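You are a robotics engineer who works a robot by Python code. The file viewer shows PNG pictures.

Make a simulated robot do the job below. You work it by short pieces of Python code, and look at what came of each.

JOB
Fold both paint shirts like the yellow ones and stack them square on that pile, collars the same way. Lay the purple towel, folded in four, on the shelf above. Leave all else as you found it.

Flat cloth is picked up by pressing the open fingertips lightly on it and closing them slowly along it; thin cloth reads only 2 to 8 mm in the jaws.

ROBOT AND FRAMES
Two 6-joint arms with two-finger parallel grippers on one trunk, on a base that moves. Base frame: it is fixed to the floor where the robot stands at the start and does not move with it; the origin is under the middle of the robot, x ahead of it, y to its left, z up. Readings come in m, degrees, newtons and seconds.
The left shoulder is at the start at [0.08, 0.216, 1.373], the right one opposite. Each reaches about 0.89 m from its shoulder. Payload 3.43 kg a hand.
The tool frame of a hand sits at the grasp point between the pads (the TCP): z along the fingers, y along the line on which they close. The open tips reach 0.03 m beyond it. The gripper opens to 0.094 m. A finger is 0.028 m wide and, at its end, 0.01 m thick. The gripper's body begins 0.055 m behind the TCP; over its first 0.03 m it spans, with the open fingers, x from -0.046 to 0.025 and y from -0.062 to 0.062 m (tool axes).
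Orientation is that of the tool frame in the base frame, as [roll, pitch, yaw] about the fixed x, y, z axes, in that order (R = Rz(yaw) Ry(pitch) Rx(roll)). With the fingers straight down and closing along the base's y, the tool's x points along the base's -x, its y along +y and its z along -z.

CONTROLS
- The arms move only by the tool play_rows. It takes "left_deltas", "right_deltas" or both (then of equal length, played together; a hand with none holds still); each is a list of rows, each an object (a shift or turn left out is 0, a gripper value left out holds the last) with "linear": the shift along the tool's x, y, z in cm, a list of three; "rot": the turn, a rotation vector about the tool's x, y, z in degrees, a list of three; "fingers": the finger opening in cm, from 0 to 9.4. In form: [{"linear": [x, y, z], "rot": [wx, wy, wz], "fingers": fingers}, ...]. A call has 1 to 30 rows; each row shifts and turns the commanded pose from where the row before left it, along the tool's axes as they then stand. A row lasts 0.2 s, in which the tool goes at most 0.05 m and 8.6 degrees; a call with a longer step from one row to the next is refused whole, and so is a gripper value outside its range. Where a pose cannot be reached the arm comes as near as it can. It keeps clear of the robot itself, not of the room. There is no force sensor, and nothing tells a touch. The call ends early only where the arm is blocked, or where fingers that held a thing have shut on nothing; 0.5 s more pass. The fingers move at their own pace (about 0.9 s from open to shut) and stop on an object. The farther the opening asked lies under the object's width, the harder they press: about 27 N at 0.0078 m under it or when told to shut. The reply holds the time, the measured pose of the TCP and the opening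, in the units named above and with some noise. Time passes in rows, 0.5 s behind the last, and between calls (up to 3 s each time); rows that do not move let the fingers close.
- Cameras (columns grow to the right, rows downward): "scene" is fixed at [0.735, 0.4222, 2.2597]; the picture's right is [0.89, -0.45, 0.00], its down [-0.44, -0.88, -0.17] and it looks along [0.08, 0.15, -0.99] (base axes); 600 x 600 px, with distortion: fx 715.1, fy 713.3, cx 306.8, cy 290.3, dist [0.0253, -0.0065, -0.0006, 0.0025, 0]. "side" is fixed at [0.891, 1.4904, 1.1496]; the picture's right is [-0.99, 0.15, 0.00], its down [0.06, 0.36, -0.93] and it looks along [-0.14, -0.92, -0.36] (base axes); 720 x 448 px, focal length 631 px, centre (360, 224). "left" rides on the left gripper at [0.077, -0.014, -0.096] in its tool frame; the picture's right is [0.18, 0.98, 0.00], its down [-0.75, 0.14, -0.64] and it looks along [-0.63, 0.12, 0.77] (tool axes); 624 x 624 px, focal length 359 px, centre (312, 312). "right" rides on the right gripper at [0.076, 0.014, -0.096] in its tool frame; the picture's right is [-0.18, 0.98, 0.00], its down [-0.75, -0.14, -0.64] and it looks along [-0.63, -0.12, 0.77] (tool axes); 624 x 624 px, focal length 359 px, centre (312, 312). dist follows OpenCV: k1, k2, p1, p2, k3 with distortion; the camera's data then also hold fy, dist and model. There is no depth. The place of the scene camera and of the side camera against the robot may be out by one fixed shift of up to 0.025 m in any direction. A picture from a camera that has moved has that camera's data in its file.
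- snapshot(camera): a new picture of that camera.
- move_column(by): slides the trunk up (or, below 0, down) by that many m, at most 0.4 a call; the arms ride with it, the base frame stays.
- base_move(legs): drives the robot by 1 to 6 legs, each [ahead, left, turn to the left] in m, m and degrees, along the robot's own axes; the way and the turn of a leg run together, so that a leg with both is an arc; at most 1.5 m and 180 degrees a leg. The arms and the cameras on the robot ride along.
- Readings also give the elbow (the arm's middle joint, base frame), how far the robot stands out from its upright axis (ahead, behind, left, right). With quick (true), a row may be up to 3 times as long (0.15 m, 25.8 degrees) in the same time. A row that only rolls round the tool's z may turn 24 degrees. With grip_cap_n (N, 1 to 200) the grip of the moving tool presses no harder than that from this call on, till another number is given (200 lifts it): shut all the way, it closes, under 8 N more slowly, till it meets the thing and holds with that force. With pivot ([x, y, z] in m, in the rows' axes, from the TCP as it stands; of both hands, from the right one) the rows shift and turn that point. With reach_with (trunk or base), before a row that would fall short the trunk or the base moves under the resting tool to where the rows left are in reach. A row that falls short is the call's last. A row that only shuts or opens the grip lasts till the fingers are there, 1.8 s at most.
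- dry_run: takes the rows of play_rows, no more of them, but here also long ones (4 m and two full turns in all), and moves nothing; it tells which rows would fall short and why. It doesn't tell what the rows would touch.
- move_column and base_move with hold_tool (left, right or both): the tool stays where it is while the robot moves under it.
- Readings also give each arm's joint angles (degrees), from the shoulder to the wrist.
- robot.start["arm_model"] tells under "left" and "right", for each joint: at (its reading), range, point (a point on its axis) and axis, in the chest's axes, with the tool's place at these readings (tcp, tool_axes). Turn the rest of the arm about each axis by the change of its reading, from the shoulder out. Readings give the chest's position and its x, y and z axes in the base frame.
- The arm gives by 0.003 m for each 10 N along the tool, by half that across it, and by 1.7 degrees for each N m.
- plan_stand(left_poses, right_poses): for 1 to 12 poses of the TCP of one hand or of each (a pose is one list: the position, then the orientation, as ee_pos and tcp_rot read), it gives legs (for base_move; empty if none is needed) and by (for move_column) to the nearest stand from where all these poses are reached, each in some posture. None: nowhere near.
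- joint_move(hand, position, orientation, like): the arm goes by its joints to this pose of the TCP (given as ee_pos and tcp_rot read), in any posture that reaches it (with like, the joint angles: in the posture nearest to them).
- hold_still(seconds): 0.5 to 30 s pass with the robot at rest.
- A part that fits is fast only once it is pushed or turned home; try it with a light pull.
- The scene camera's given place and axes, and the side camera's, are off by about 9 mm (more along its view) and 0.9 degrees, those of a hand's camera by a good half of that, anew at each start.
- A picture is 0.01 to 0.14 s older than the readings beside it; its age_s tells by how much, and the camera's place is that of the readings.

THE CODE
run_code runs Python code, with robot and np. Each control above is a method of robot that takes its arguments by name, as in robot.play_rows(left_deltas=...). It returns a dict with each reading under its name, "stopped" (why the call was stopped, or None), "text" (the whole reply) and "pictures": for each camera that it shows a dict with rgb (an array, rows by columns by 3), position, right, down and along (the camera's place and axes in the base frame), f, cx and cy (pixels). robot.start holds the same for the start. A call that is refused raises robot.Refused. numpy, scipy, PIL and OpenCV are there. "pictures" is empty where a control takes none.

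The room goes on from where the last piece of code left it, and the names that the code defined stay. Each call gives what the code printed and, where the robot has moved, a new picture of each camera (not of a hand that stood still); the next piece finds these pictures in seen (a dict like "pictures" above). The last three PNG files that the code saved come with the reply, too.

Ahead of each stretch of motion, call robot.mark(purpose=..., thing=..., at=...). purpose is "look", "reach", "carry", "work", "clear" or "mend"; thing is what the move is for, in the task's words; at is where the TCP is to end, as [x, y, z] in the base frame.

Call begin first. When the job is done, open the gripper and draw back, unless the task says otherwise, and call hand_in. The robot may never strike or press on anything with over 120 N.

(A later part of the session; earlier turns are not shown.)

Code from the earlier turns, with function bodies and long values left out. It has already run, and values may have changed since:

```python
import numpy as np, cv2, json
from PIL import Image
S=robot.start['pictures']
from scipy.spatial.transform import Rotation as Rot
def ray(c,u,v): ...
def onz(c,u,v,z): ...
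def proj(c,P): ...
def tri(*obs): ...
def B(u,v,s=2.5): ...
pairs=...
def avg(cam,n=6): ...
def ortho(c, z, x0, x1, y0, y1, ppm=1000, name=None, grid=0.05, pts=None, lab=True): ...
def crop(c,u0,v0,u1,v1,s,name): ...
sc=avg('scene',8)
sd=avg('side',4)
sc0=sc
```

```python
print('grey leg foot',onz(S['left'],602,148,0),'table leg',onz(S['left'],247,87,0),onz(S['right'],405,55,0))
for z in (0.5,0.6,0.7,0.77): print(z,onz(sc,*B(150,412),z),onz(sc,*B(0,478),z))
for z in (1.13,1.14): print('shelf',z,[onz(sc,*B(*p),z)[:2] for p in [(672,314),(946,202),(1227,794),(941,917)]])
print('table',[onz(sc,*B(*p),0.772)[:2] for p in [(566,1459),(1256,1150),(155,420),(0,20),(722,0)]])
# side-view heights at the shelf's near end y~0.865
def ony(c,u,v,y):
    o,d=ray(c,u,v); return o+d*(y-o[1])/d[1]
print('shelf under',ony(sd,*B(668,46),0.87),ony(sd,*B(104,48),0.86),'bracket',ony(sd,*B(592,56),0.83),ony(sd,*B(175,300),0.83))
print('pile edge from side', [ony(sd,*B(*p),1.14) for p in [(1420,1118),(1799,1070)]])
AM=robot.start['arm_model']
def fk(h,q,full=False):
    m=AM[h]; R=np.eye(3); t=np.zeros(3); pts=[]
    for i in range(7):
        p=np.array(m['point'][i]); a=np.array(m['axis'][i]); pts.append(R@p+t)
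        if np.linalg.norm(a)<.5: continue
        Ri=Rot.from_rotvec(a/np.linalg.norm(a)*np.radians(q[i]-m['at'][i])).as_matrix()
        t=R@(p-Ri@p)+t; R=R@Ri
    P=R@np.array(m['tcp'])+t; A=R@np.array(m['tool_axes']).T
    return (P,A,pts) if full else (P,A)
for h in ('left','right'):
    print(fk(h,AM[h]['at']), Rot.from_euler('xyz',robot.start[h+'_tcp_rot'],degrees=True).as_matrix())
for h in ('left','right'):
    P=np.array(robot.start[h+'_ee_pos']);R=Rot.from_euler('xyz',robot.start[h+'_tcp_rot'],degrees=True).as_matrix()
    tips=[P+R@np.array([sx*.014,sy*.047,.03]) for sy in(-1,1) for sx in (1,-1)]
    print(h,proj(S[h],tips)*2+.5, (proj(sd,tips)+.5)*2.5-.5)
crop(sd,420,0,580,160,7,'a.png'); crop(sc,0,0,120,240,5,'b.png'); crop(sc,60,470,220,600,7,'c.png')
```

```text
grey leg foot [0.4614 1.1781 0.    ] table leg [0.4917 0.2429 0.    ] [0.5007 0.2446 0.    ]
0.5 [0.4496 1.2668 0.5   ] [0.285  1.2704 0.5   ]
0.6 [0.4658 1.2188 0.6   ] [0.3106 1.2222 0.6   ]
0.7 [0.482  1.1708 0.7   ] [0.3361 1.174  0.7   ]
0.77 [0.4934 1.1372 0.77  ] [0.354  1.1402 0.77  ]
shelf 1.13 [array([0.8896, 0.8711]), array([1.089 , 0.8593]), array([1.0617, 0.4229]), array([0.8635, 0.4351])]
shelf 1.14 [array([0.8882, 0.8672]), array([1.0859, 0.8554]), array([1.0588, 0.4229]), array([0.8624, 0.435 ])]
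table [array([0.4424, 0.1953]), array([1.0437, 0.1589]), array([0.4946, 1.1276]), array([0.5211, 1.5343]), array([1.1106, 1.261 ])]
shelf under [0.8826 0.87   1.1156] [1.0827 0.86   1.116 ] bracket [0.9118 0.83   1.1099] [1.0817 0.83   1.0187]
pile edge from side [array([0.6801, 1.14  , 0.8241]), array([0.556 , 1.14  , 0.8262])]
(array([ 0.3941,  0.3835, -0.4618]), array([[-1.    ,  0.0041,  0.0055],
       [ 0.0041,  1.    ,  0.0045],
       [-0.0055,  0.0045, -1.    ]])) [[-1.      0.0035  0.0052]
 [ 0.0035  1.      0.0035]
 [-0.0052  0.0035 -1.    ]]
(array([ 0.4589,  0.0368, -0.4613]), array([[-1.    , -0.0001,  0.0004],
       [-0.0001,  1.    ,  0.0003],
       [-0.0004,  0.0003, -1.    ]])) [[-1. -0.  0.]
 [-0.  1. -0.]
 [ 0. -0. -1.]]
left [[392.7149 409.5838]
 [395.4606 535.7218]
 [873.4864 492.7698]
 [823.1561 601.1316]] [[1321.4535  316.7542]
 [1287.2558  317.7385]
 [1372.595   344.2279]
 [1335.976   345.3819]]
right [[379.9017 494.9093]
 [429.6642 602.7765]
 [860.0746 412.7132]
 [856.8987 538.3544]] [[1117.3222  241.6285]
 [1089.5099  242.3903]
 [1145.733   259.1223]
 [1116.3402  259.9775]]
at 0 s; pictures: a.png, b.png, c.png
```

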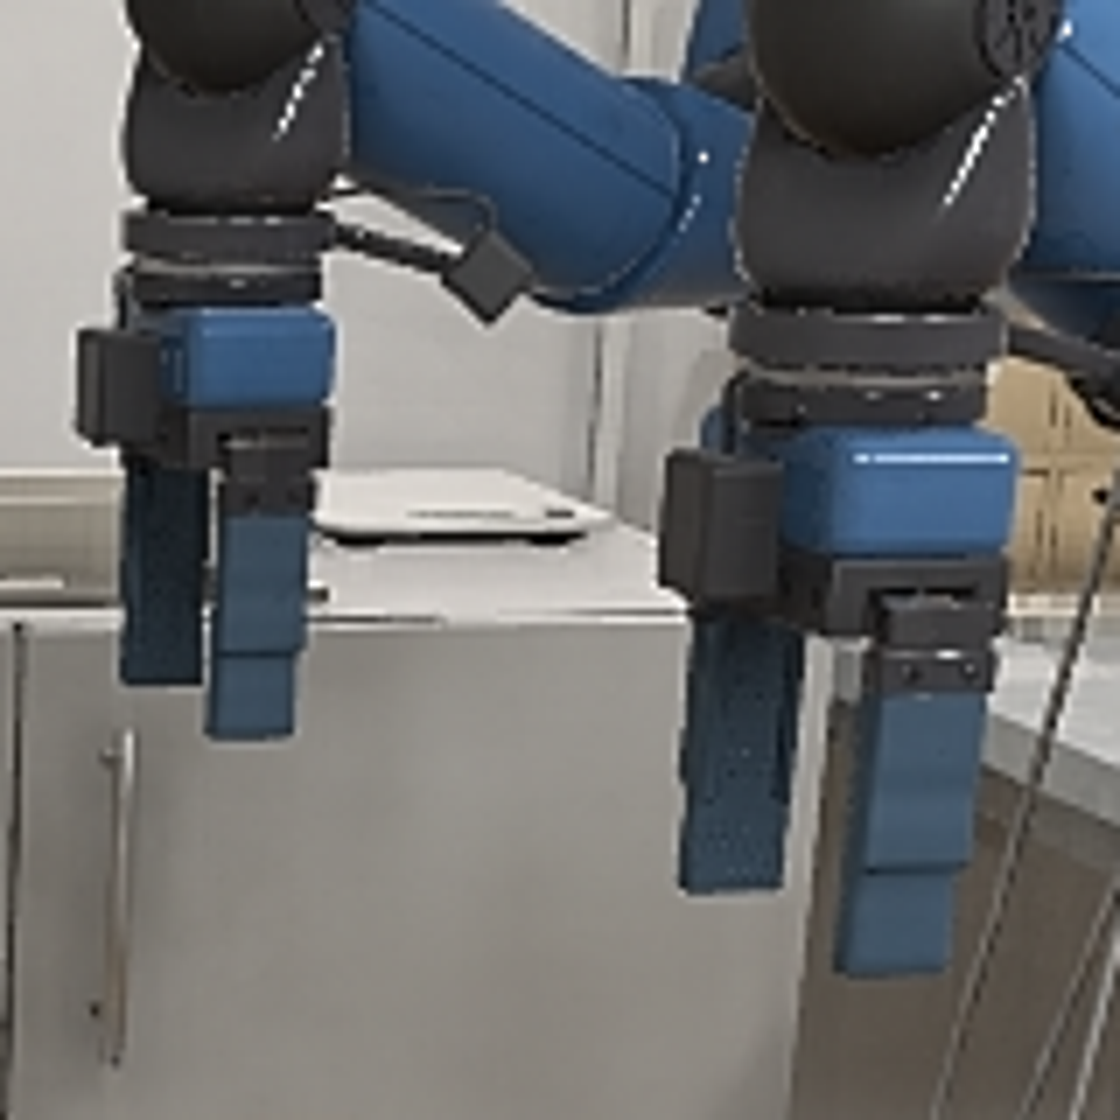

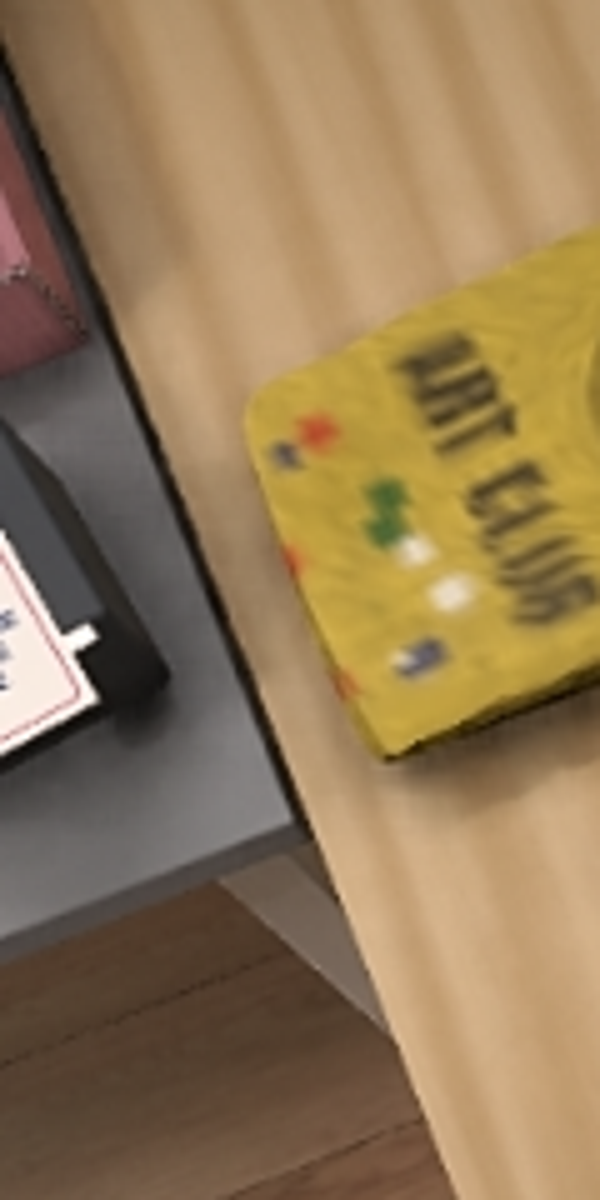

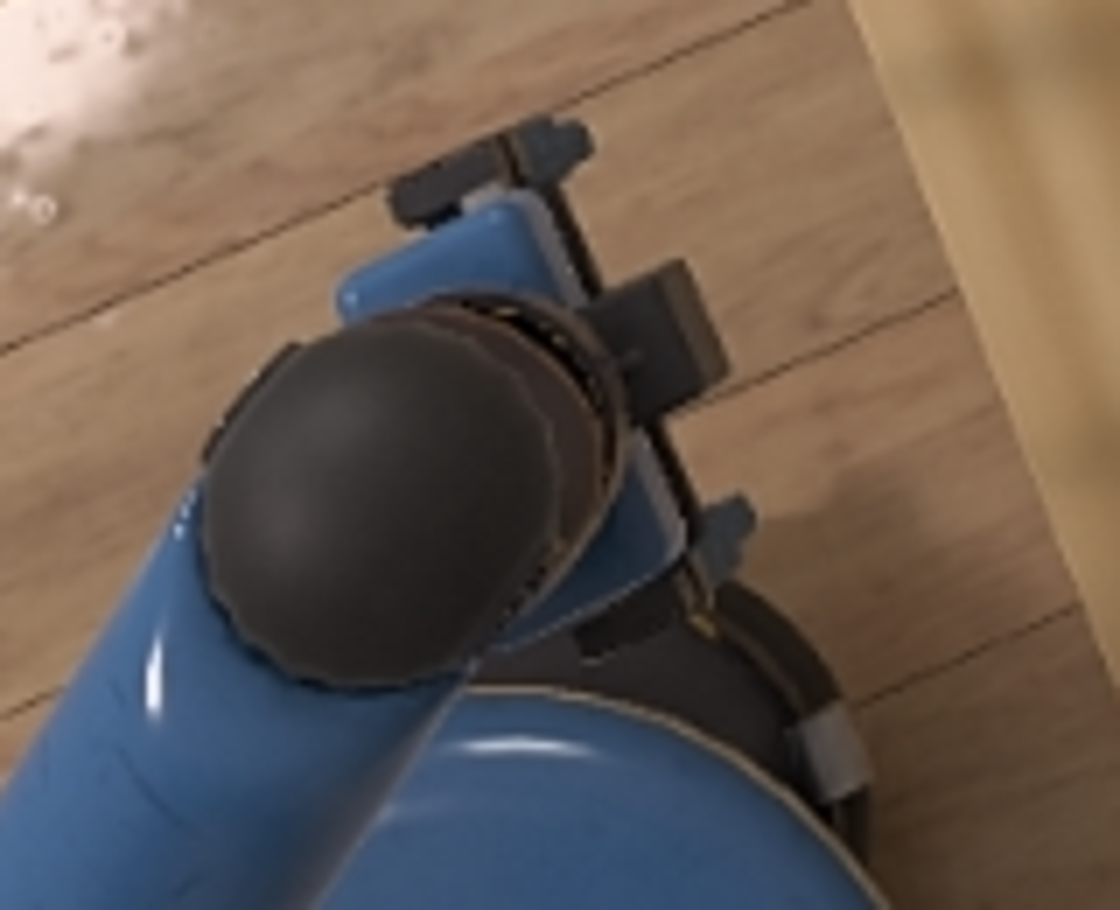

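```python
from scipy.interpolate import PchipInterpolator, CubicSpline
from scipy.optimize import least_squares
TH=np.radians(-3.25); RT=Rot.from_euler('z',TH).as_matrix()
ZT=0.770
O=np.array([0.4680,0.6460,0.0])   # table frame: X from front edge to wall, Y left, Z above top
def T2B(p): 
    p=np.array(p,float); return p@RT.T+O+np.array([0,0,ZT])
def B2T(p): 
    return (np.array(p,float)-O-np.array([0,0,ZT]))@RT
R0=np.diag([-1.,1,-1])
def mkR(yaw,tx,ty):
    return RT@Rot.from_rotvec(np.radians([ty,-tx,0])).as_matrix()@Rot.from_euler('z',yaw,degrees=True).as_matrix()@R0
def par2pose(w):
    R=mkR(*w[3:6]); return T2B(w[:3])-0.03*R[:,2],R
def pose2par(P,R):
    Rl=RT.T@R; z=Rl[:,2]; ang=np.degrees(np.arccos(np.clip(-z[2],-1,1))); n=np.hypot(z[0],z[1])
    tx,ty=(ang*z[0]/n,ang*z[1]/n) if n>1e-9 else (0,0)
    M=Rot.from_rotvec(np.radians([ty,-tx,0])).as_matrix().T@Rl@R0
    return np.array([*B2T(P+0.03*R[:,2]),np.degrees(np.arctan2(M[1,0],M[0,0])),tx,ty])
HS=('left','right')
def rd(r,h): return np.array(r[h+'_ee_pos']),Rot.from_euler('xyz',r[h+'_tcp_rot'],degrees=True).as_matrix()
def meas(n=5):
    rs=[robot.snapshot(camera='side') for i in range(n)]
    return rs
rs=meas(3); print(rs[0]['text']); print(rs[0].keys()); print([r.get('left_ee_pos') for r in rs],[r.get('left_tcp_rot') for r in rs])
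def _rot(a,t):
    K=np.array([[0,-a[2],a[1]],[a[2],0,-a[0]],[-a[1],a[0],0]]); return np.eye(3)+np.sin(t)*K+(1-np.cos(t))*K@K
_M={h:(np.array(AM[h]['point']),[np.array(a)/max(np.linalg.norm(a),1e-9) for a in AM[h]['axis']],np.array(AM[h]['at']),np.array(AM[h]['tcp']),Rot.from_matrix(np.array(AM[h]['tool_axes']).T).as_matrix(),np.array(AM[h]['range'])) for h in HS}
IDX=[0,1,3,4,5,6]
def fk(h,q):
    p,a,at,tcp,A,_=_M[h]; R=np.eye(3); t=np.zeros(3); pts=[];axs=[]
    for i in range(7):
        pts.append(R@p[i]+t); axs.append(R@a[i])
        if i==2: continue
        Ri=_rot(a[i],np.radians(q[i]-at[i])); t=R@(p[i]-Ri@p[i])+t; R=R@Ri
    return R@tcp+t,R@A,np.array(pts),np.array(axs)
def ik(h,P,R,q,chest):
    cp,cR=chest; P=cR.T@(P-cp); R=cR.T@R; q=np.array(q,float); rg=_M[h][5]
    for it in range(60):
        p,A,pts,axs=fk(h,q); e=np.r_[P-p,0.2*Rot.from_matrix(R@A.T).as_rotvec()]
        if np.linalg.norm(e)<2e-4: break
        J=np.array([np.r_[np.cross(axs[i],p-pts[i]),0.2*axs[i]] for i in IDX]).T
        dq=np.degrees(J.T@np.linalg.solve(J@J.T+2e-5*np.eye(6),e)); dq*=min(1,15/np.abs(dq).max())
        q[IDX]+=dq; q=np.clip(q,rg[:,0],rg[:,1])
    return q,np.linalg.norm(e),pts@cR.T+cp
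def chest_of(r): return np.array(r['chest position']),np.array(r['chest axes']).T
def chest_at(X,Y,hd,z):
    p=T2B([X,Y,0]); p[2]=z; return p,RT@Rot.from_euler('z',hd,degrees=True).as_matrix()
print('shelf T',B2T([[0.889,0.869,1.135],[1.087,0.857,1.115],[1.06,0.423,1.135],[0.863,0.435,1.135]]))
print('table T',B2T([[0.4424,0.1953,.77],[1.0437,0.1589,.77],[0.4946,1.1276,.77],[0.5211,1.5343,.77],[0.4934,1.1372,.77]]))
def orthoT(c,Z,X0,X1,Y0,Y1,ppm=1400,name=None,grid=0.05,pts=None):
    c=dict(c); c['position']=B2T(c['position'])
    for k in('right','down','along'): c[k]=np.array(c[k])@RT
    return ortho(c,Z,X0,X1,Y0,Y1,ppm,name,grid,pts)
orthoT(sc,0.01,-0.1,0.65,-0.5,0.75,1400,'top.png')
for bx in (-0.30,-0.27):
  for cz in (1.373,1.33,1.29):
    ch=chest_at(bx,0,0,cz); print('--',bx,cz)
    for w in [(0.40,0.14,0,-90,0,0),(0.38,0.14,0.44,-90,60,0),(0.2,0.14,0.44,-90,60,0),(0.02,0.14,0.0,-90,0,0),(0.02,0.14,0.10,-90,20,0),(0.44,0.0,0,0,15,0)]:
        q,e,_=ik('left',*par2pose(w),AM['left']['at'],ch); print(w,q.round(0),round(e,4))
```

```text
taken
dict_keys(['stopped', 'text', 'taken', 'pictures'])
[None, None, None] [None, None, None]
shelf T [[ 0.4077  0.2465  0.365 ]
 [ 0.606   0.2458  0.345 ]
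 [ 0.6037 -0.1891  0.365 ]
 [ 0.4063 -0.1883  0.365 ]]
table T [[-0.     -0.4514  0.    ]
 [ 0.6024 -0.4537  0.    ]
 [-0.0007  0.4823  0.    ]
 [ 0.0027  0.8899  0.    ]
 [-0.0025  0.4918  0.    ]]
-- -0.3 1.373
(0.4, 0.14, 0, -90, 0, 0) [ -7.  46.   0.  27.   0. -70. -83.] 0.034
(0.38, 0.14, 0.44, -90, 60, 0) [-11.  29.   0. 120.  -9. -89. -84.] 0.0
(0.2, 0.14, 0.44, -90, 60, 0) [ -19.   12.    0.  147.  -17. -107.  -85.] 0.0446
(0.02, 0.14, 0.0, -90, 0, 0) [-17. -17.   0. 111.   0. -95. -73.] 0.0001
(0.02, 0.14, 0.1, -90, 20, 0) [-25. -28.   0. 135.  -8. -88. -66.] 0.0
(0.44, 0.0, 0, 0, 15, 0) [-20.  56.   0.   6.  -6. -48.  23.] 0.0562
-- -0.3 1.33
(0.4, 0.14, 0, -90, 0, 0) [ -7.  62.   0.   2.   0. -63. -83.] 0.0199
(0.38, 0.14, 0.44, -90, 60, 0) [-11.  35.   0. 120.  -9. -96. -85.] 0.0
(0.2, 0.14, 0.44, -90, 60, 0) [ -19.   23.    0.  147.  -19. -115.  -89.] 0.0418
(0.02, 0.14, 0.0, -90, 0, 0) [ -17.  -16.    0.  119.    0. -103.  -73.] 0.0001
(0.02, 0.14, 0.1, -90, 20, 0) [-25. -26.   0. 141.  -8. -97. -67.] 0.0
(0.44, 0.0, 0, 0, 15, 0) [-20.  58.   0.   9.  -6. -52.  22.] 0.0366
-- -0.3 1.29
(0.4, 0.14, 0, -90, 0, 0) [ -7.  61.   0.   9.   0. -70. -83.] 0.0037
(0.38, 0.14, 0.44, -90, 60, 0) [ -11.   41.    0.  120.   -9. -101.  -86.] 0.0001
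(0.2, 0.14, 0.44, -90, 60, 0) [ -19.   33.    0.  147.  -21. -115.  -93.] 0.0482
(0.02, 0.14, 0.0, -90, 0, 0) [ -17.  -15.    0.  125.    0. -110.  -73.] 0.0001
(0.02, 0.14, 0.1, -90, 20, 0) [ -25.  -23.    0.  147.   -9. -106.  -68.] 0.0015
(0.44, 0.0, 0, 0, 15, 0) [-20.  60.   0.  11.  -6. -57.  22.] 0.0202
-- -0.27 1.373
(0.4, 0.14, 0, -90, 0, 0) [ -7.  57.   0.   2.   0. -59. -83.] 0.0156
(0.38, 0.14, 0.44, -90, 60, 0) [-12.  26.   0. 126. -10. -93. -85.] 0.0
(0.2, 0.14, 0.44, -90, 60, 0) [ -22.    9.    0.  147.  -20. -109.  -85.] 0.0821
(0.02, 0.14, 0.0, -90, 0, 0) [-20. -21.   0. 115.   0. -94. -70.] 0.0
(0.02, 0.14, 0.1, -90, 20, 0) [-30. -33.   0. 137. -10. -87. -61.] 0.0
(0.44, 0.0, 0, 0, 15, 0) [-21.  54.   0.   8.  -6. -48.  24.] 0.0336
-- -0.27 1.33
(0.4, 0.14, 0, -90, 0, 0) [ -7.  48.   0.  28.   0. -76. -83.] 0.0
(0.38, 0.14, 0.44, -90, 60, 0) [-12.  32.   0. 126. -10. -99. -86.] 0.0001
(0.2, 0.14, 0.44, -90, 60, 0) [ -22.   20.    0.  147.  -22. -115.  -90.] 0.071
(0.02, 0.14, 0.0, -90, 0, 0) [ -20.  -21.    0.  122.    0. -101.  -70.] 0.0
(0.02, 0.14, 0.1, -90, 20, 0) [-30. -31.   0. 144. -10. -95. -62.] 0.0
(0.44, 0.0, 0, 0, 15, 0) [-21.  56.   0.  11.  -6. -53.  24.] 0.0136
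-- -0.27 1.29
(0.4, 0.14, 0, -90, 0, 0) [ -7.  44.   0.  43.   0. -87. -83.] 0.0
(0.38, 0.14, 0.44, -90, 60, 0) [ -12.   39.    0.  126.  -10. -105.  -87.] 0.0001
(0.2, 0.14, 0.44, -90, 60, 0) [ -22.   32.    0.  147.  -25. -115.  -95.] 0.072
(0.02, 0.14, 0.0, -90, 0, 0) [ -20.  -20.    0.  129.    0. -109.  -70.] 0.0
(0.02, 0.14, 0.1, -90, 20, 0) [ -30.  -28.    0.  147.  -10. -104.  -64.] 0.024
(0.44, 0.0, 0, 0, 15, 0) [-21.  50.   0.  30.  -6. -67.  22.] 0.0002
at 0 s; pictures: top.png
```

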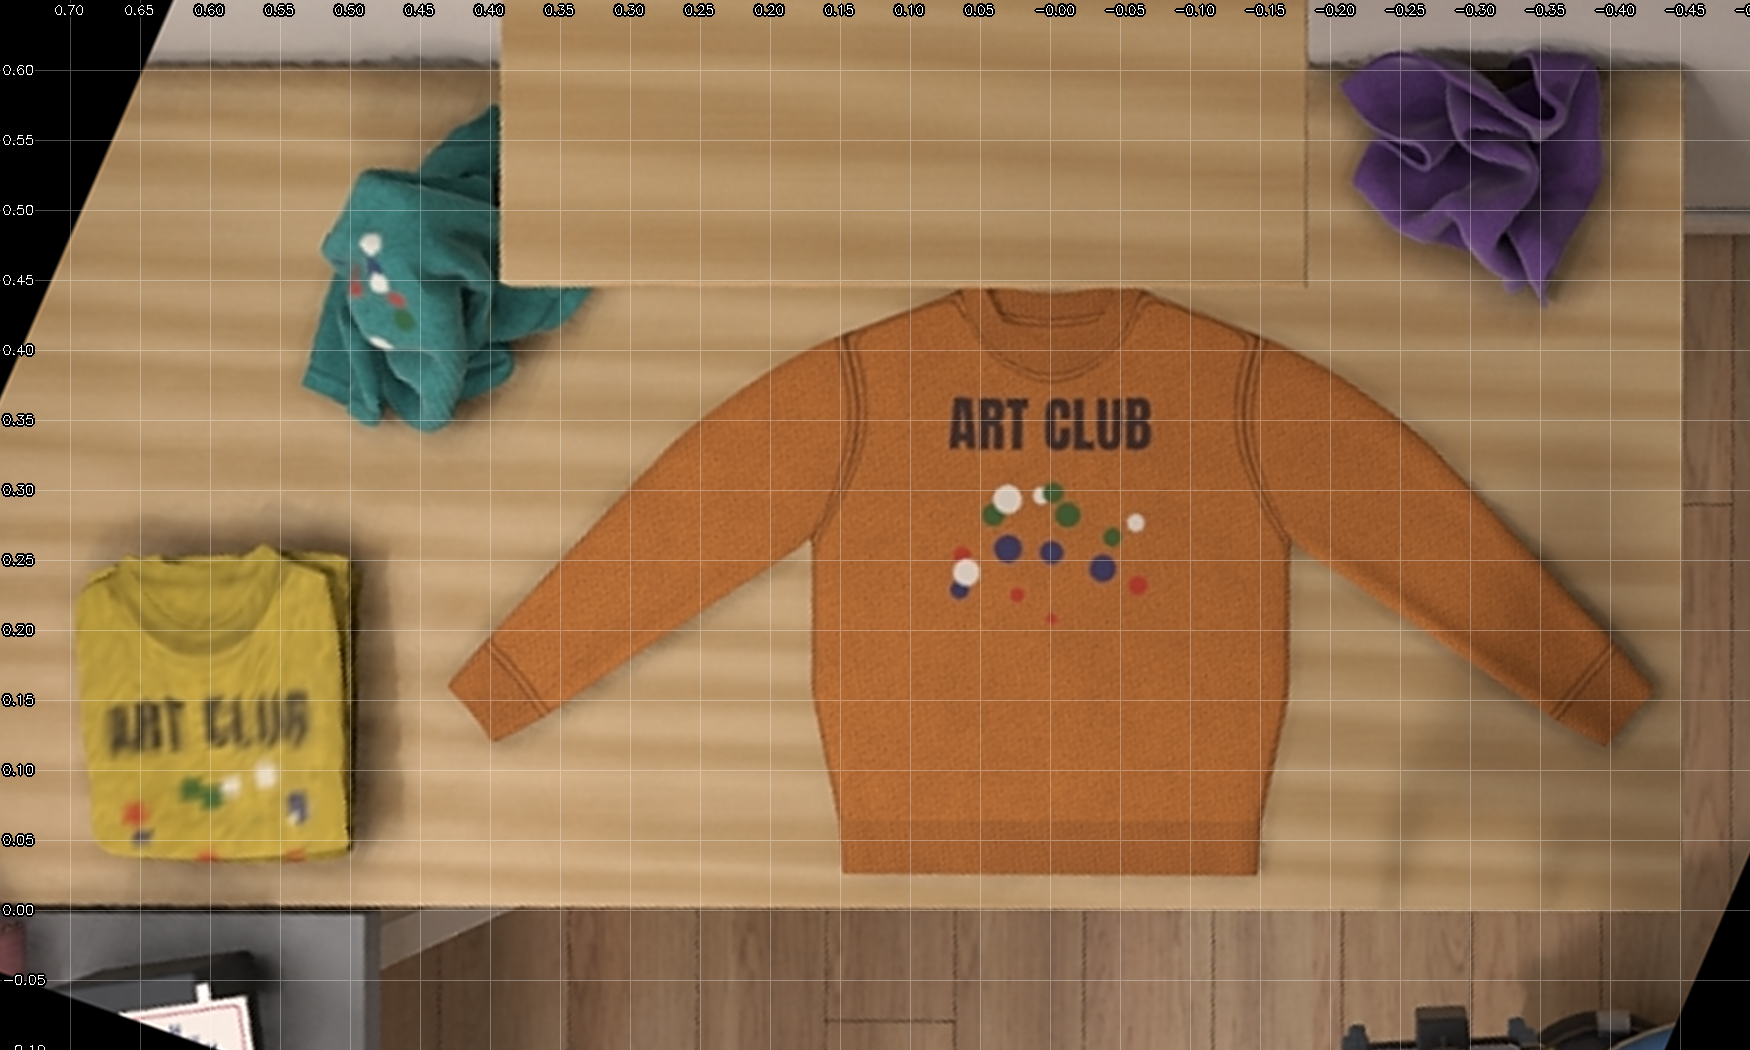

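```python
LAST=robot.start; LOG=[]
def base_to(X,Y,hd,**kw):
    global LAST
    x,y,h=LAST['robot x, y, heading']; p=T2B([X,Y,0]); dh=np.degrees(TH)+hd-h
    a=np.radians(h+dh/2); d=np.array([p[0]-x,p[1]-y]); k=1 if abs(dh)<1e-3 else np.radians(dh/2)/np.sin(np.radians(dh/2))
    leg=[k*(np.cos(a)*d[0]+np.sin(a)*d[1]),k*(-np.sin(a)*d[0]+np.cos(a)*d[1]),dh]
    LAST=robot.base_move(legs=[[float(v) for v in leg]],**kw); return LAST
def status(r=None):
    r=r or LAST
    for h in HS: print(h,pose2par(*rd(r,h)).round(4),'open',r[h+'_opening'],'q',r[h+'_joint angles'])
    x,y,hd=r['robot x, y, heading']; print('t',r['time_s'],'base T',B2T([x,y,ZT])[:2],round(hd-np.degrees(TH),2),'chest z',r['chest position'][2],'stopped',r['stopped'])
robot.mark(purpose='reach',thing='orange paint shirt',at=[float(v) for v in T2B([0.39,0.135,0.03])])
r=base_to(-0.28,0,0); print(r['text']); status()
LAST=robot.move_column(by=-0.06); status()
```

```text
time_s: 4.0
left_ee_pos: [0.5941, 1.0359, 0.9116]
left_tcp_rot: [179.7, 0.3, 177.6]
left_opening: 0.0941
left_joint angles: [28.1, 2.5, 0.0, 113.0, -0.1, -115.1, -28.4]
left_elbow: [0.321, 0.904, 1.013]
right_ee_pos: [0.6457, 0.6868, 0.9118]
right_tcp_rot: [179.9, 0.0, 177.8]
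right_opening: 0.0941
right_joint angles: [-33.7, 17.7, 0.0, 93.0, 0.0, -110.7, 33.7]
right_elbow: [0.381, 0.526, 1.039]
trunk travel left (down, up): [-0.705, 0.135]
robot x, y, heading: [0.1842, 0.6682, -2.3]
stands out: [0.51, 0.34, 0.44, 0.31]
chest position: [0.1853, 0.6669, 1.3731]
chest axes: [[0.9993, -0.038, 0.0003], [0.038, 0.9993, 0.0012], [-0.0004, -0.0012, 1.0]]
left [0.1039 0.3966 0.1116 0.8508 0.2955 0.3044] open 0.0941 q [28.1, 2.5, 0.0, 113.0, -0.1, -115.1, -28.4]
right [ 0.1751  0.0509  0.1118  1.05   -0.0018  0.1   ] open 0.0941 q [-33.7, 17.7, 0.0, 93.0, 0.0, -110.7, 33.7]
t 4.0 base T [-0.2846  0.0061] 0.95 chest z 1.3731 stopped None
left [0.1042 0.3987 0.0511 0.8505 0.297  0.2044] open 0.0941 q [28.2, 2.5, 0.0, 113.1, -0.1, -115.2, -28.5]
right [0.176 0.052 0.052 1.05  0.    0.   ] open 0.0941 q [-33.6, 17.7, 0.0, 93.1, 0.0, -110.8, 33.6]
t 5.3 base T [-0.2844  0.0066] 0.95 chest z 1.313 stopped None
at 5 s; pictures: scene, right, left, side
```

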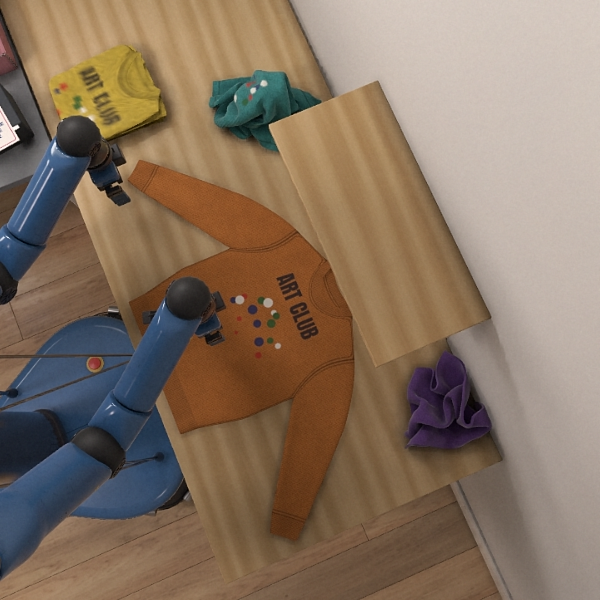

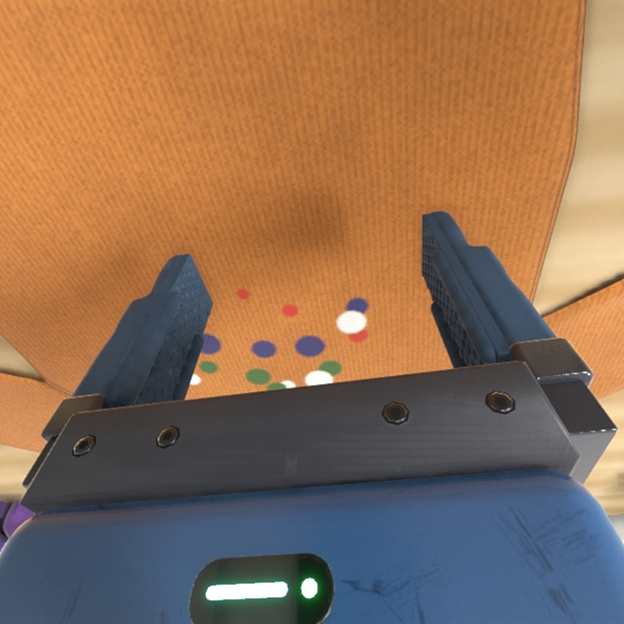

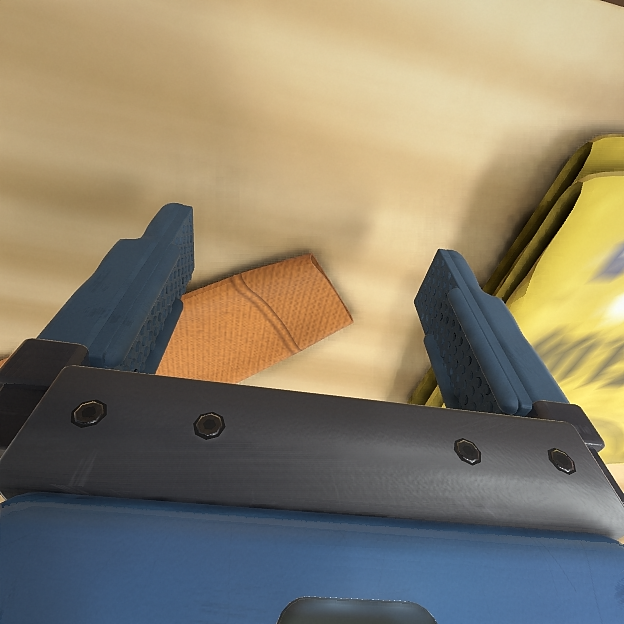

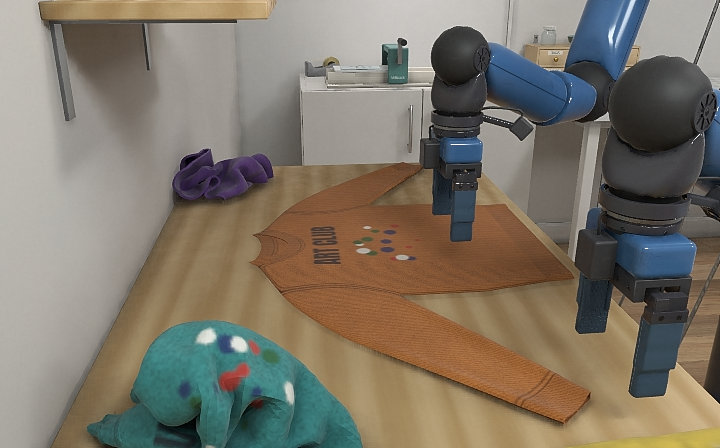

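```python
V1={k:avg(k,3) for k in ('left','right','side','scene')}; R1=LAST
def onZ(c,u,v,Z): return B2T(onz(c,u,v,ZT+Z))
def blob(c,u,v,r,thr=None):
    im=cv2.resize(c['rgb'][int(v-r):int(v+r+1),int(u-r):int(u+r+1)].astype(np.float32),None,fx=4,fy=4,interpolation=cv2.INTER_CUBIC)
    cc=im[im.shape[0]//2,im.shape[1]//2]; bg=np.median(np.r_[im[0],im[-1],im[:,0],im[:,-1]],0)
    m=(np.linalg.norm(im-cc,axis=2)<0.45*np.linalg.norm(cc-bg)).astype(np.uint8)
    n,l=cv2.connectedComponents(m); ys,xs=np.nonzero(l==l[im.shape[0]//2,im.shape[1]//2])
    return int(u-r)+(xs.mean()+.5)/4-.5,int(v-r)+(ys.mean()+.5)/4-.5
D={'r1':((243,294),(590,831),(1043,600)),'r2':((290,311),(598,796),(1022,617)),'w1':((351,322),(599,749),(1005,643)),'b1':((310,346),(631,774),(968,624)),'b2':((264,349),(643,808),(965,603)),'g1':((209,367),(675,851),(938,578))}
OBS={}
for k,(a,b,c) in D.items():
    pa=blob(V1['right'],*a,18); pb=blob(sc0,*np.round(B(*b)),6); OBS[k]=(pa,pb,B(*c))
    print(k,[onZ(V1['right'],*pa,Z)[:2] for Z in(-0.005,0.005)],onZ(sc0,*pb,0.005)[:2],B2T(tri((V1['right'],*pa),(sc0,*pb))[0]))
print('pit',onZ(V1['right'],542,319,0.003),onZ(sc0,*B(577,621),0.003))
for a,b in (((312,252),(319,448)),((353,321),(349,400))): print('cuff',onZ(V1['left'],*a,0.005),onZ(sc0,*B(*b),0.005))
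crop(V1['side'],400,100,720,420,4,'a.png'); crop(V1['scene'],70,120,250,360,5,'b.png')
for h in HS:
    P,R=rd(LAST,h); tips=[P+R@np.array([sx*.014,sy*.047,.03]) for sy in(-1,1) for sx in (1,-1)]
    print(h,(proj(sd,tips)-[400,100]+.5)*4,(proj(sc,tips)-[70,120]+.5)*5)
```

```text
r1 [array([ 0.2292, -0.0018]), array([0.2221, 0.0019])] [ 0.2082 -0.0002] [0.2114 0.0022 0.016 ]
r2 [array([0.2477, 0.025 ]), array([0.2396, 0.0272])] [0.2252 0.0243] [0.2273 0.0263 0.0176]
w1 [array([0.2648, 0.0644]), array([0.2557, 0.0644])] [0.2415 0.0608] [0.2424 0.0615 0.0186]
b1 [array([0.2831, 0.0324]), array([0.2731, 0.0341])] [0.2583 0.031 ] [0.2596 0.0328 0.0167]
b2 [array([ 0.2806, -0.0013]), array([0.2707, 0.0024])] [ 0.2556 -0.0003] [0.2577 0.0023 0.0155]
g1 [array([ 0.2928, -0.0482]), array([ 0.2822, -0.042 ])] [ 0.2666 -0.0439] [ 0.2696 -0.0405  0.0138]
pit [0.2756 0.187  0.003 ] [0.2669 0.171  0.003 ]
cuff [0.1291 0.4027 0.005 ] [0.1209 0.4011 0.005 ]
cuff [0.1739 0.4387 0.005 ] [0.1605 0.4313 0.005 ]
left [[ 784.7602  946.289 ]
 [ 675.9307  952.4571]
 [ 987.4072 1177.3512]
 [ 861.8858 1185.8094]] [[237.7179 393.9825]
 [299.9844 367.3356]
 [154.048  197.4009]
 [215.8811 171.2278]]
right [[185.4596 462.9289]
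 [111.4403 465.9557]
 [252.5259 559.7441]
 [171.1427 563.4231]] [[ 711.8594 1083.9242]
 [ 775.5071 1055.3215]
 [ 620.7498  875.2705]
 [ 683.9009  847.2319]]
at 5 s; pictures: a.png, b.png
```

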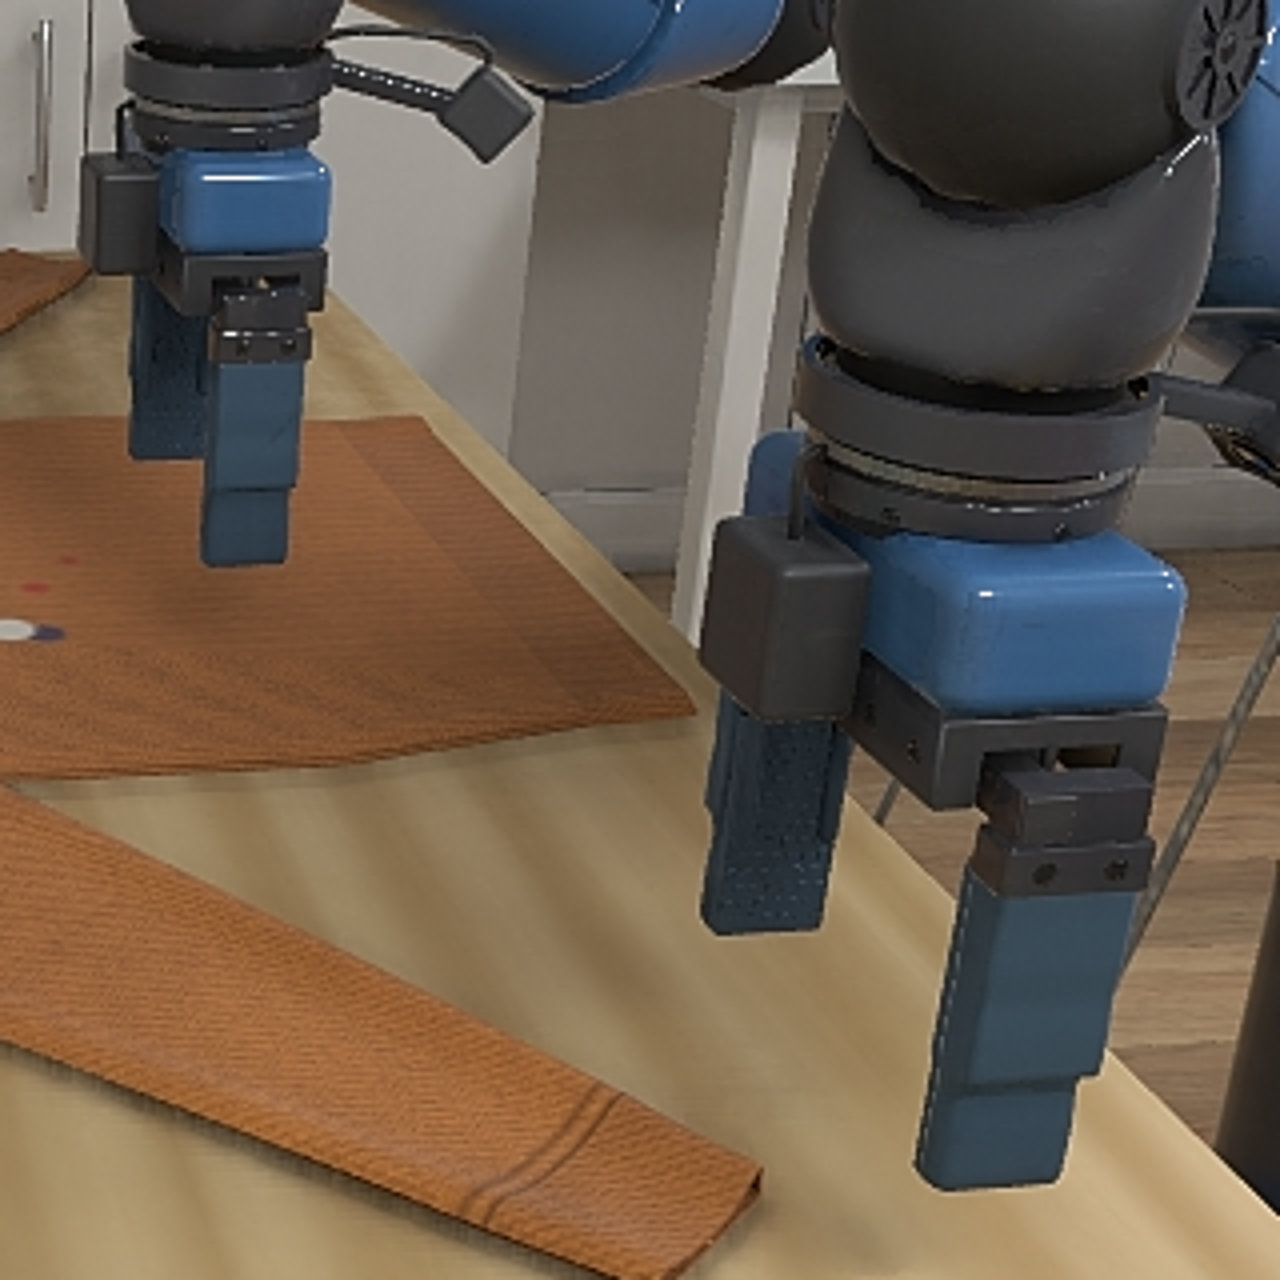

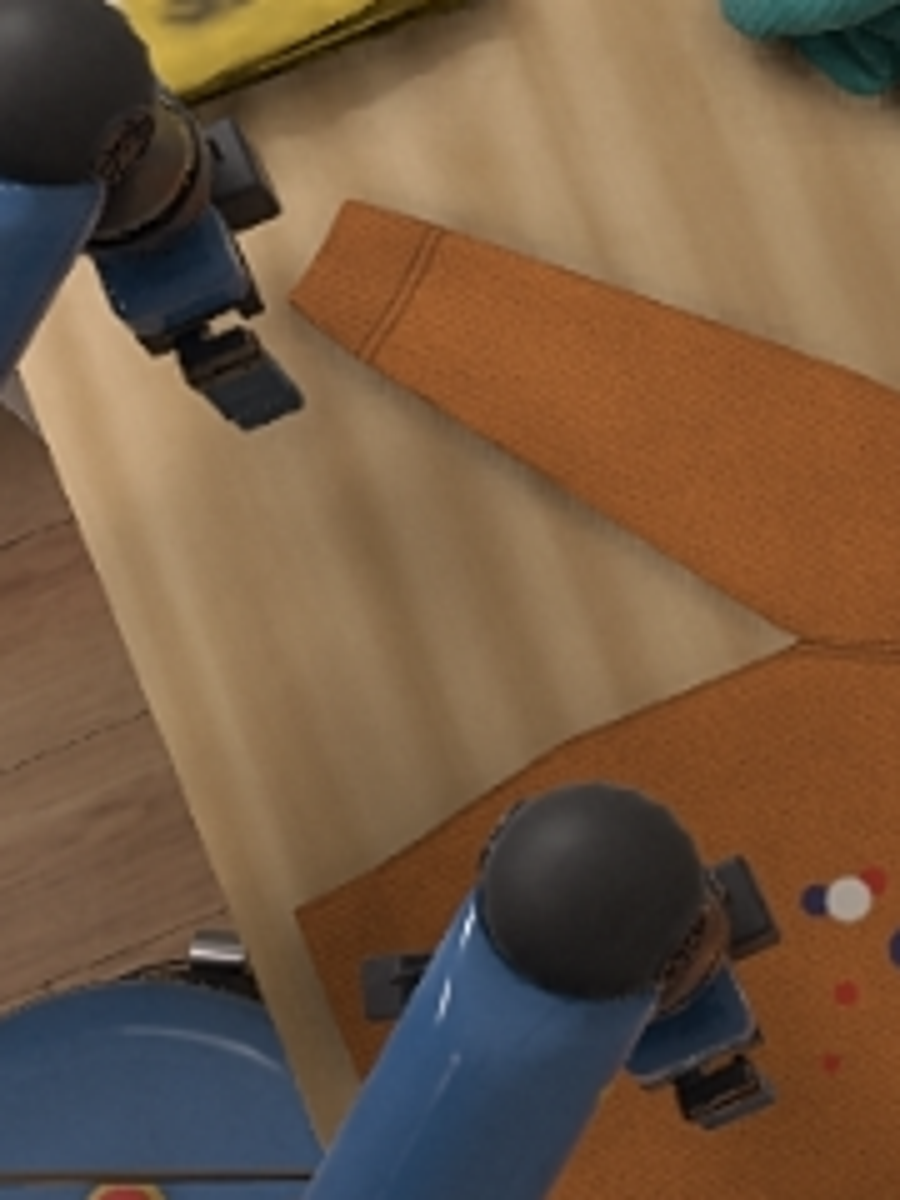

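```python
CUR={}
def sync(hs=HS):
    for h in hs:
        w=np.r_[pose2par(*rd(LAST,h)),CUR[h][6] if h in CUR else 0.094]
        if h in CUR: w[3]+=360*round((CUR[h][3]-w[3])/360)
        CUR[h]=w
sync()
BOX={'shelf':((0.406,-0.19,0.345),(0.62,0.247,0.367)),'wall':((0.605,-2,-1),(1,2,2)),'table':((0,-0.455,-0.03),(0.61,1.5,0.0)),
     'brL':((0.43,0.20,0.335),(0.62,0.225,0.35)),'brR':((0.43,-0.165,0.335),(0.62,-0.14,0.35)),'brL2':((0.59,0.20,0.24),(0.62,0.225,0.35)),'brR2':((0.59,-0.165,0.24),(0.62,-0.14,0.35)),
     'grey':((-0.9,0.49,-0.03),(0,1.3,0.0)),'greythings':((-0.7,0.53,0),(-0.03,1.3,0.14))}
def body(h,P,R,pts,op):
    sy=-1 if h=='left' else 1; L=[]
    for t in np.linspace(0,1,6): L.append((*(pts[1]*(1-t)+pts[3]*t),0.055))
    for t in np.linspace(0,1,8): L.append((*(pts[3]*(1-t)+pts[5]*t),0.048))
    T=[(0,0,-0.16,0.042),(0,0,-0.12,0.036),(0.088,sy*0.014,-0.108,0.02),(0.055,sy*.01,-0.12,0.008),(-0.032,0,-0.075,0.02)]
    for x in(-0.012,0.012):
        for y in(-0.05,0,0.05): T+= [(x,y,-0.067,0.013),(x,y,-0.09,0.013)]
    for x in(-0.009,0.009):
        for s in(-1,1): T+=[(x,s*(op/2+0.005),0.025,0.005),(x,s*(op/2+0.008),-0.01,0.007),(x,s*(op/2+0.008),-0.04,0.008)]
    T=np.array(T); L=np.r_[np.array(L),np.c_[P+T[:,:3]@R.T,T[:,3]]]
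    L[:,:3]=B2T(L[:,:3]); return L
def path(wps,v=0.04,w=7.5,ease=True,start=None):
    st=start or CUR; hs=list(wps); n=len(wps[hs[0]]); W={}
    for h in hs:
        A=[np.array(st[h],float)]
        for p in wps[h]:
            p=[A[-1][i] if (i>=len(p) or p[i] is None) else p[i] for i in range(7)]; A.append(np.array(p,float))
        W[h]=np.array(A)
    vs=np.broadcast_to(v,(n,)); cost=[]
    for i in range(n):
        c=0.3
        for h in hs:
            (p0,r0),(p1,r1)=par2pose(W[h][i]),par2pose(W[h][i+1])
            ang=max(np.degrees(Rot.from_matrix(r0.T@r1).magnitude()),abs(W[h][i+1][3]-W[h][i][3]))
            c=max(c,np.linalg.norm(W[h][i+1][:3]-W[h][i][:3])/vs[i],ang/w,abs(W[h][i+1][6]-W[h][i][6])/0.025)
        cost.append(c)
    s=np.r_[0,np.cumsum(cost)]; F={h:PchipInterpolator(s,W[h],axis=0) for h in hs}
    N=int(np.ceil(s[-1]+(1 if ease else 0)))
    while True:
        k=np.ones(N)
        if ease and N>2: k[0]=k[-1]=0.5
        t=np.cumsum(k)/k.sum()*s[-1]; out={h:F[h](np.minimum(t,s[-1])) for h in hs}; ok=True
        for h in hs:
            for r in rows_of(out[h],st[h]):
                if np.linalg.norm(r['linear'])>4.95 or np.linalg.norm(r['rot'])>8.5: ok=False
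        if ok: return out
        N+=1
def rows_of(Wp,w0):
    P,R=par2pose(w0); rows=[]
    for w in Wp:
        P1,R1=par2pose(w)
        rows.append({'linear':[round(float(x),3) for x in 100*R.T@(P1-P)],'rot':[round(float(x),3) for x in Rot.from_matrix(R.T@R1).as_rotvec(degrees=True)],'fingers':round(float(np.clip(w[6]*100,0,9.4)),2)}); P,R=P1,R1
    return rows
def cat(*ps): return {h:np.concatenate([p[h] for p in ps]) for h in ps[0]}
def endof(p): return {**CUR,**{h:p[h][-1] for h in p}}
def check(pp,chest=None,q0=None,verbose=True):
    chest=chest or chest_of(LAST); q={h:np.array((q0 or {}).get(h,LAST[h+'_joint angles'])) for h in HS}; N=len(next(iter(pp.values())))
    cl={}; err={h:(0,0) for h in HS}; Q={h:[] for h in HS}
    for i in range(N):
        L={}
        for h in HS:
            w=pp[h][i] if h in pp else CUR[h]; P,R=par2pose(w); q[h],e,pts=ik(h,P,R,q[h],chest); Q[h].append(q[h].copy())
            if e>err[h][0]: err[h]=(round(e,4),i)
            L[h]=body(h,P,R,pts,w[6])
            for k,(a,b) in BOX.items():
                LL=L[h] if k!='table' else L[h][:-12]
                d=(np.linalg.norm(np.maximum(0,np.maximum(np.array(a)-LL[:,:3],LL[:,:3]-np.array(b))),axis=1)-LL[:,3]).min()
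                if d<cl.get(k,(9,))[0]: cl[k]=(round(float(d),3),h,i)
        d=(np.linalg.norm(L['left'][:,None,:3]-L['right'][None,:,:3],axis=2)-L['left'][:,3][:,None]-L['right'][:,3][None]).min()
        if d<cl.get('arms',(9,))[0]: cl['arms']=(round(float(d),3),i)
    if verbose:
        print('rows',N,'ikerr',err,'clear',{k:v for k,v in cl.items() if v[0]<0.05})
        for h in pp: A=np.array(Q[h]); print('  ',h,'qmin',A.min(0).round(0),'qmax',A.max(0).round(0),'maxstep',np.abs(np.diff(A,axis=0)).max().round(0) if N>1 else 0)
    return max(e[0] for e in err.values()),min(v[0] for v in cl.values()),q
def play(pp,force=False,**kw):
    global LAST
    e,c,_=check(pp)
    if not force and (e>0.003 or c<0.004): raise RuntimeError('plan not clean')
    N=len(next(iter(pp.values()))); nch=int(np.ceil(N/30)); b=np.linspace(0,N,nch+1).round().astype(int)
    for i0,i1 in zip(b[:-1],b[1:]):
        a={h+'_deltas':rows_of(pp[h][i0:i1],CUR[h]) for h in pp}
        LAST=robot.play_rows(**a,**kw)
        for h in pp: CUR[h]=pp[h][i1-1].copy()
        if LAST['stopped']: print('STOPPED',LAST['text']); sync(list(pp)); raise RuntimeError('stopped')
    for h in pp:
        m=pose2par(*rd(LAST,h)); d=m-CUR[h][:6]; d[3]=(d[3]+180)%360-180
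        print(h,'at',m.round(4),'err mm',(d[:3]*1000).round(1),d[3:].round(1),'open',LAST[h+'_opening'])
    print('t',LAST['time_s'],'chest',LAST['chest position'][2])
    return LAST
def mark(p,thing,w): robot.mark(purpose=p,thing=thing,at=[round(float(v),3) for v in par2pose(np.r_[w,np.zeros(7)][:7])[0]])
pp=path({'left':[(0.24,0.25,0.085,-45,0,0,0.07),(0.396,0.135,0.04,-80,0,0,0.05)],'right':[(0.28,-0.06,0.075,45,0,0,0.07),(0.396,-0.135,0.04,80,0,0,0.05)]})
mark('reach','orange paint shirt',pp['left'][-1]); play(pp)
```

```text
rows 13 ikerr {'left': (np.float64(0.0218), 3), 'right': (np.float64(0.0002), 0)} clear {'shelf': (0.02, 'left', 11), 'brL': (0.043, 'left', 11), 'brR': (0.021, 'right', 12)}
   left qmin [  -9.    3.    0.   39.   -0. -115.  -72.] qmax [ 26.  48.   0. 113.   0. -87. -30.] maxstep 16.0
   right qmin [ -32.   18.    0.   45.   -0. -113.  -73.] qmax [ -6.  45.   0.  94.  -0. -90.  29.] maxstep 10.0
Traceback (most recent call last):
  File "code8", line 93, in <module>
    mark('reach','orange paint shirt',pp['left'][-1]); play(pp)
                                                       ~~~~^^^^
  File "code8", line 79, in play
    if not force and (e>0.003 or c<0.004): raise RuntimeError('plan not clean')
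                                           ^^^^^^^^^^^^^^^^^^^^^^^^^^^^^^^^^^^^
RuntimeError: plan not clean
at 5 s; pictures: none, as the robot has not moved
```

```python
pp=path({'left':[(0.25,0.25,0.055,-42,2,0,0.07),(0.396,0.135,0.04,-80,0,0,0.05)],'right':[(0.29,-0.05,0.055,42,0,0,0.07),(0.396,-0.135,0.04,80,0,0,0.05)]})
mark('reach','orange paint shirt',pp['left'][-1]); play(pp); status()
V2={k:avg(k,3) for k in ('left','right','side','scene')}; R2=LAST
```

```text
rows 12 ikerr {'left': (np.float64(0.0001), 10), 'right': (np.float64(0.0), 11)} clear {'shelf': (0.023, 'right', 11), 'brL': (0.046, 'left', 10), 'brR': (0.021, 'right', 11)}
   left qmin [  -9.    3.    0.   39.   -0. -115.  -72.] qmax [ 26.  48.   0. 113.   0. -87. -29.] maxstep 15.0
   right qmin [ -32.   18.    0.   45.   -0. -111.  -73.] qmax [ -6.  45.   0.  92.  -0. -90.  29.] maxstep 10.0
left at [  0.3962   0.1334   0.0396 -80.05     0.0985   0.0173] err mm [ 0.2 -1.6 -0.4] [-0.1  0.1  0. ] open 0.0489
right at [ 0.3948 -0.1351  0.0395 80.1498 -0.2142 -0.0643] err mm [-1.2 -0.1 -0.5] [ 0.1 -0.2 -0.1] open 0.0493
t 9.1 chest 1.313
left [  0.3962   0.1334   0.0396 -80.05     0.0985   0.0173] open 0.0489 q [-9.6, 47.9, 0.0, 39.2, 0.0, -87.0, -71.5]
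right [ 0.3948 -0.1351  0.0395 80.1498 -0.2142 -0.0643] open 0.0493 q [-5.9, 44.7, 0.0, 45.4, 0.0, -90.3, -73.3]
t 9.1 base T [-0.2845  0.0066] 0.95 chest z 1.313 stopped None
at 9 s; pictures: scene, right, left, side
```

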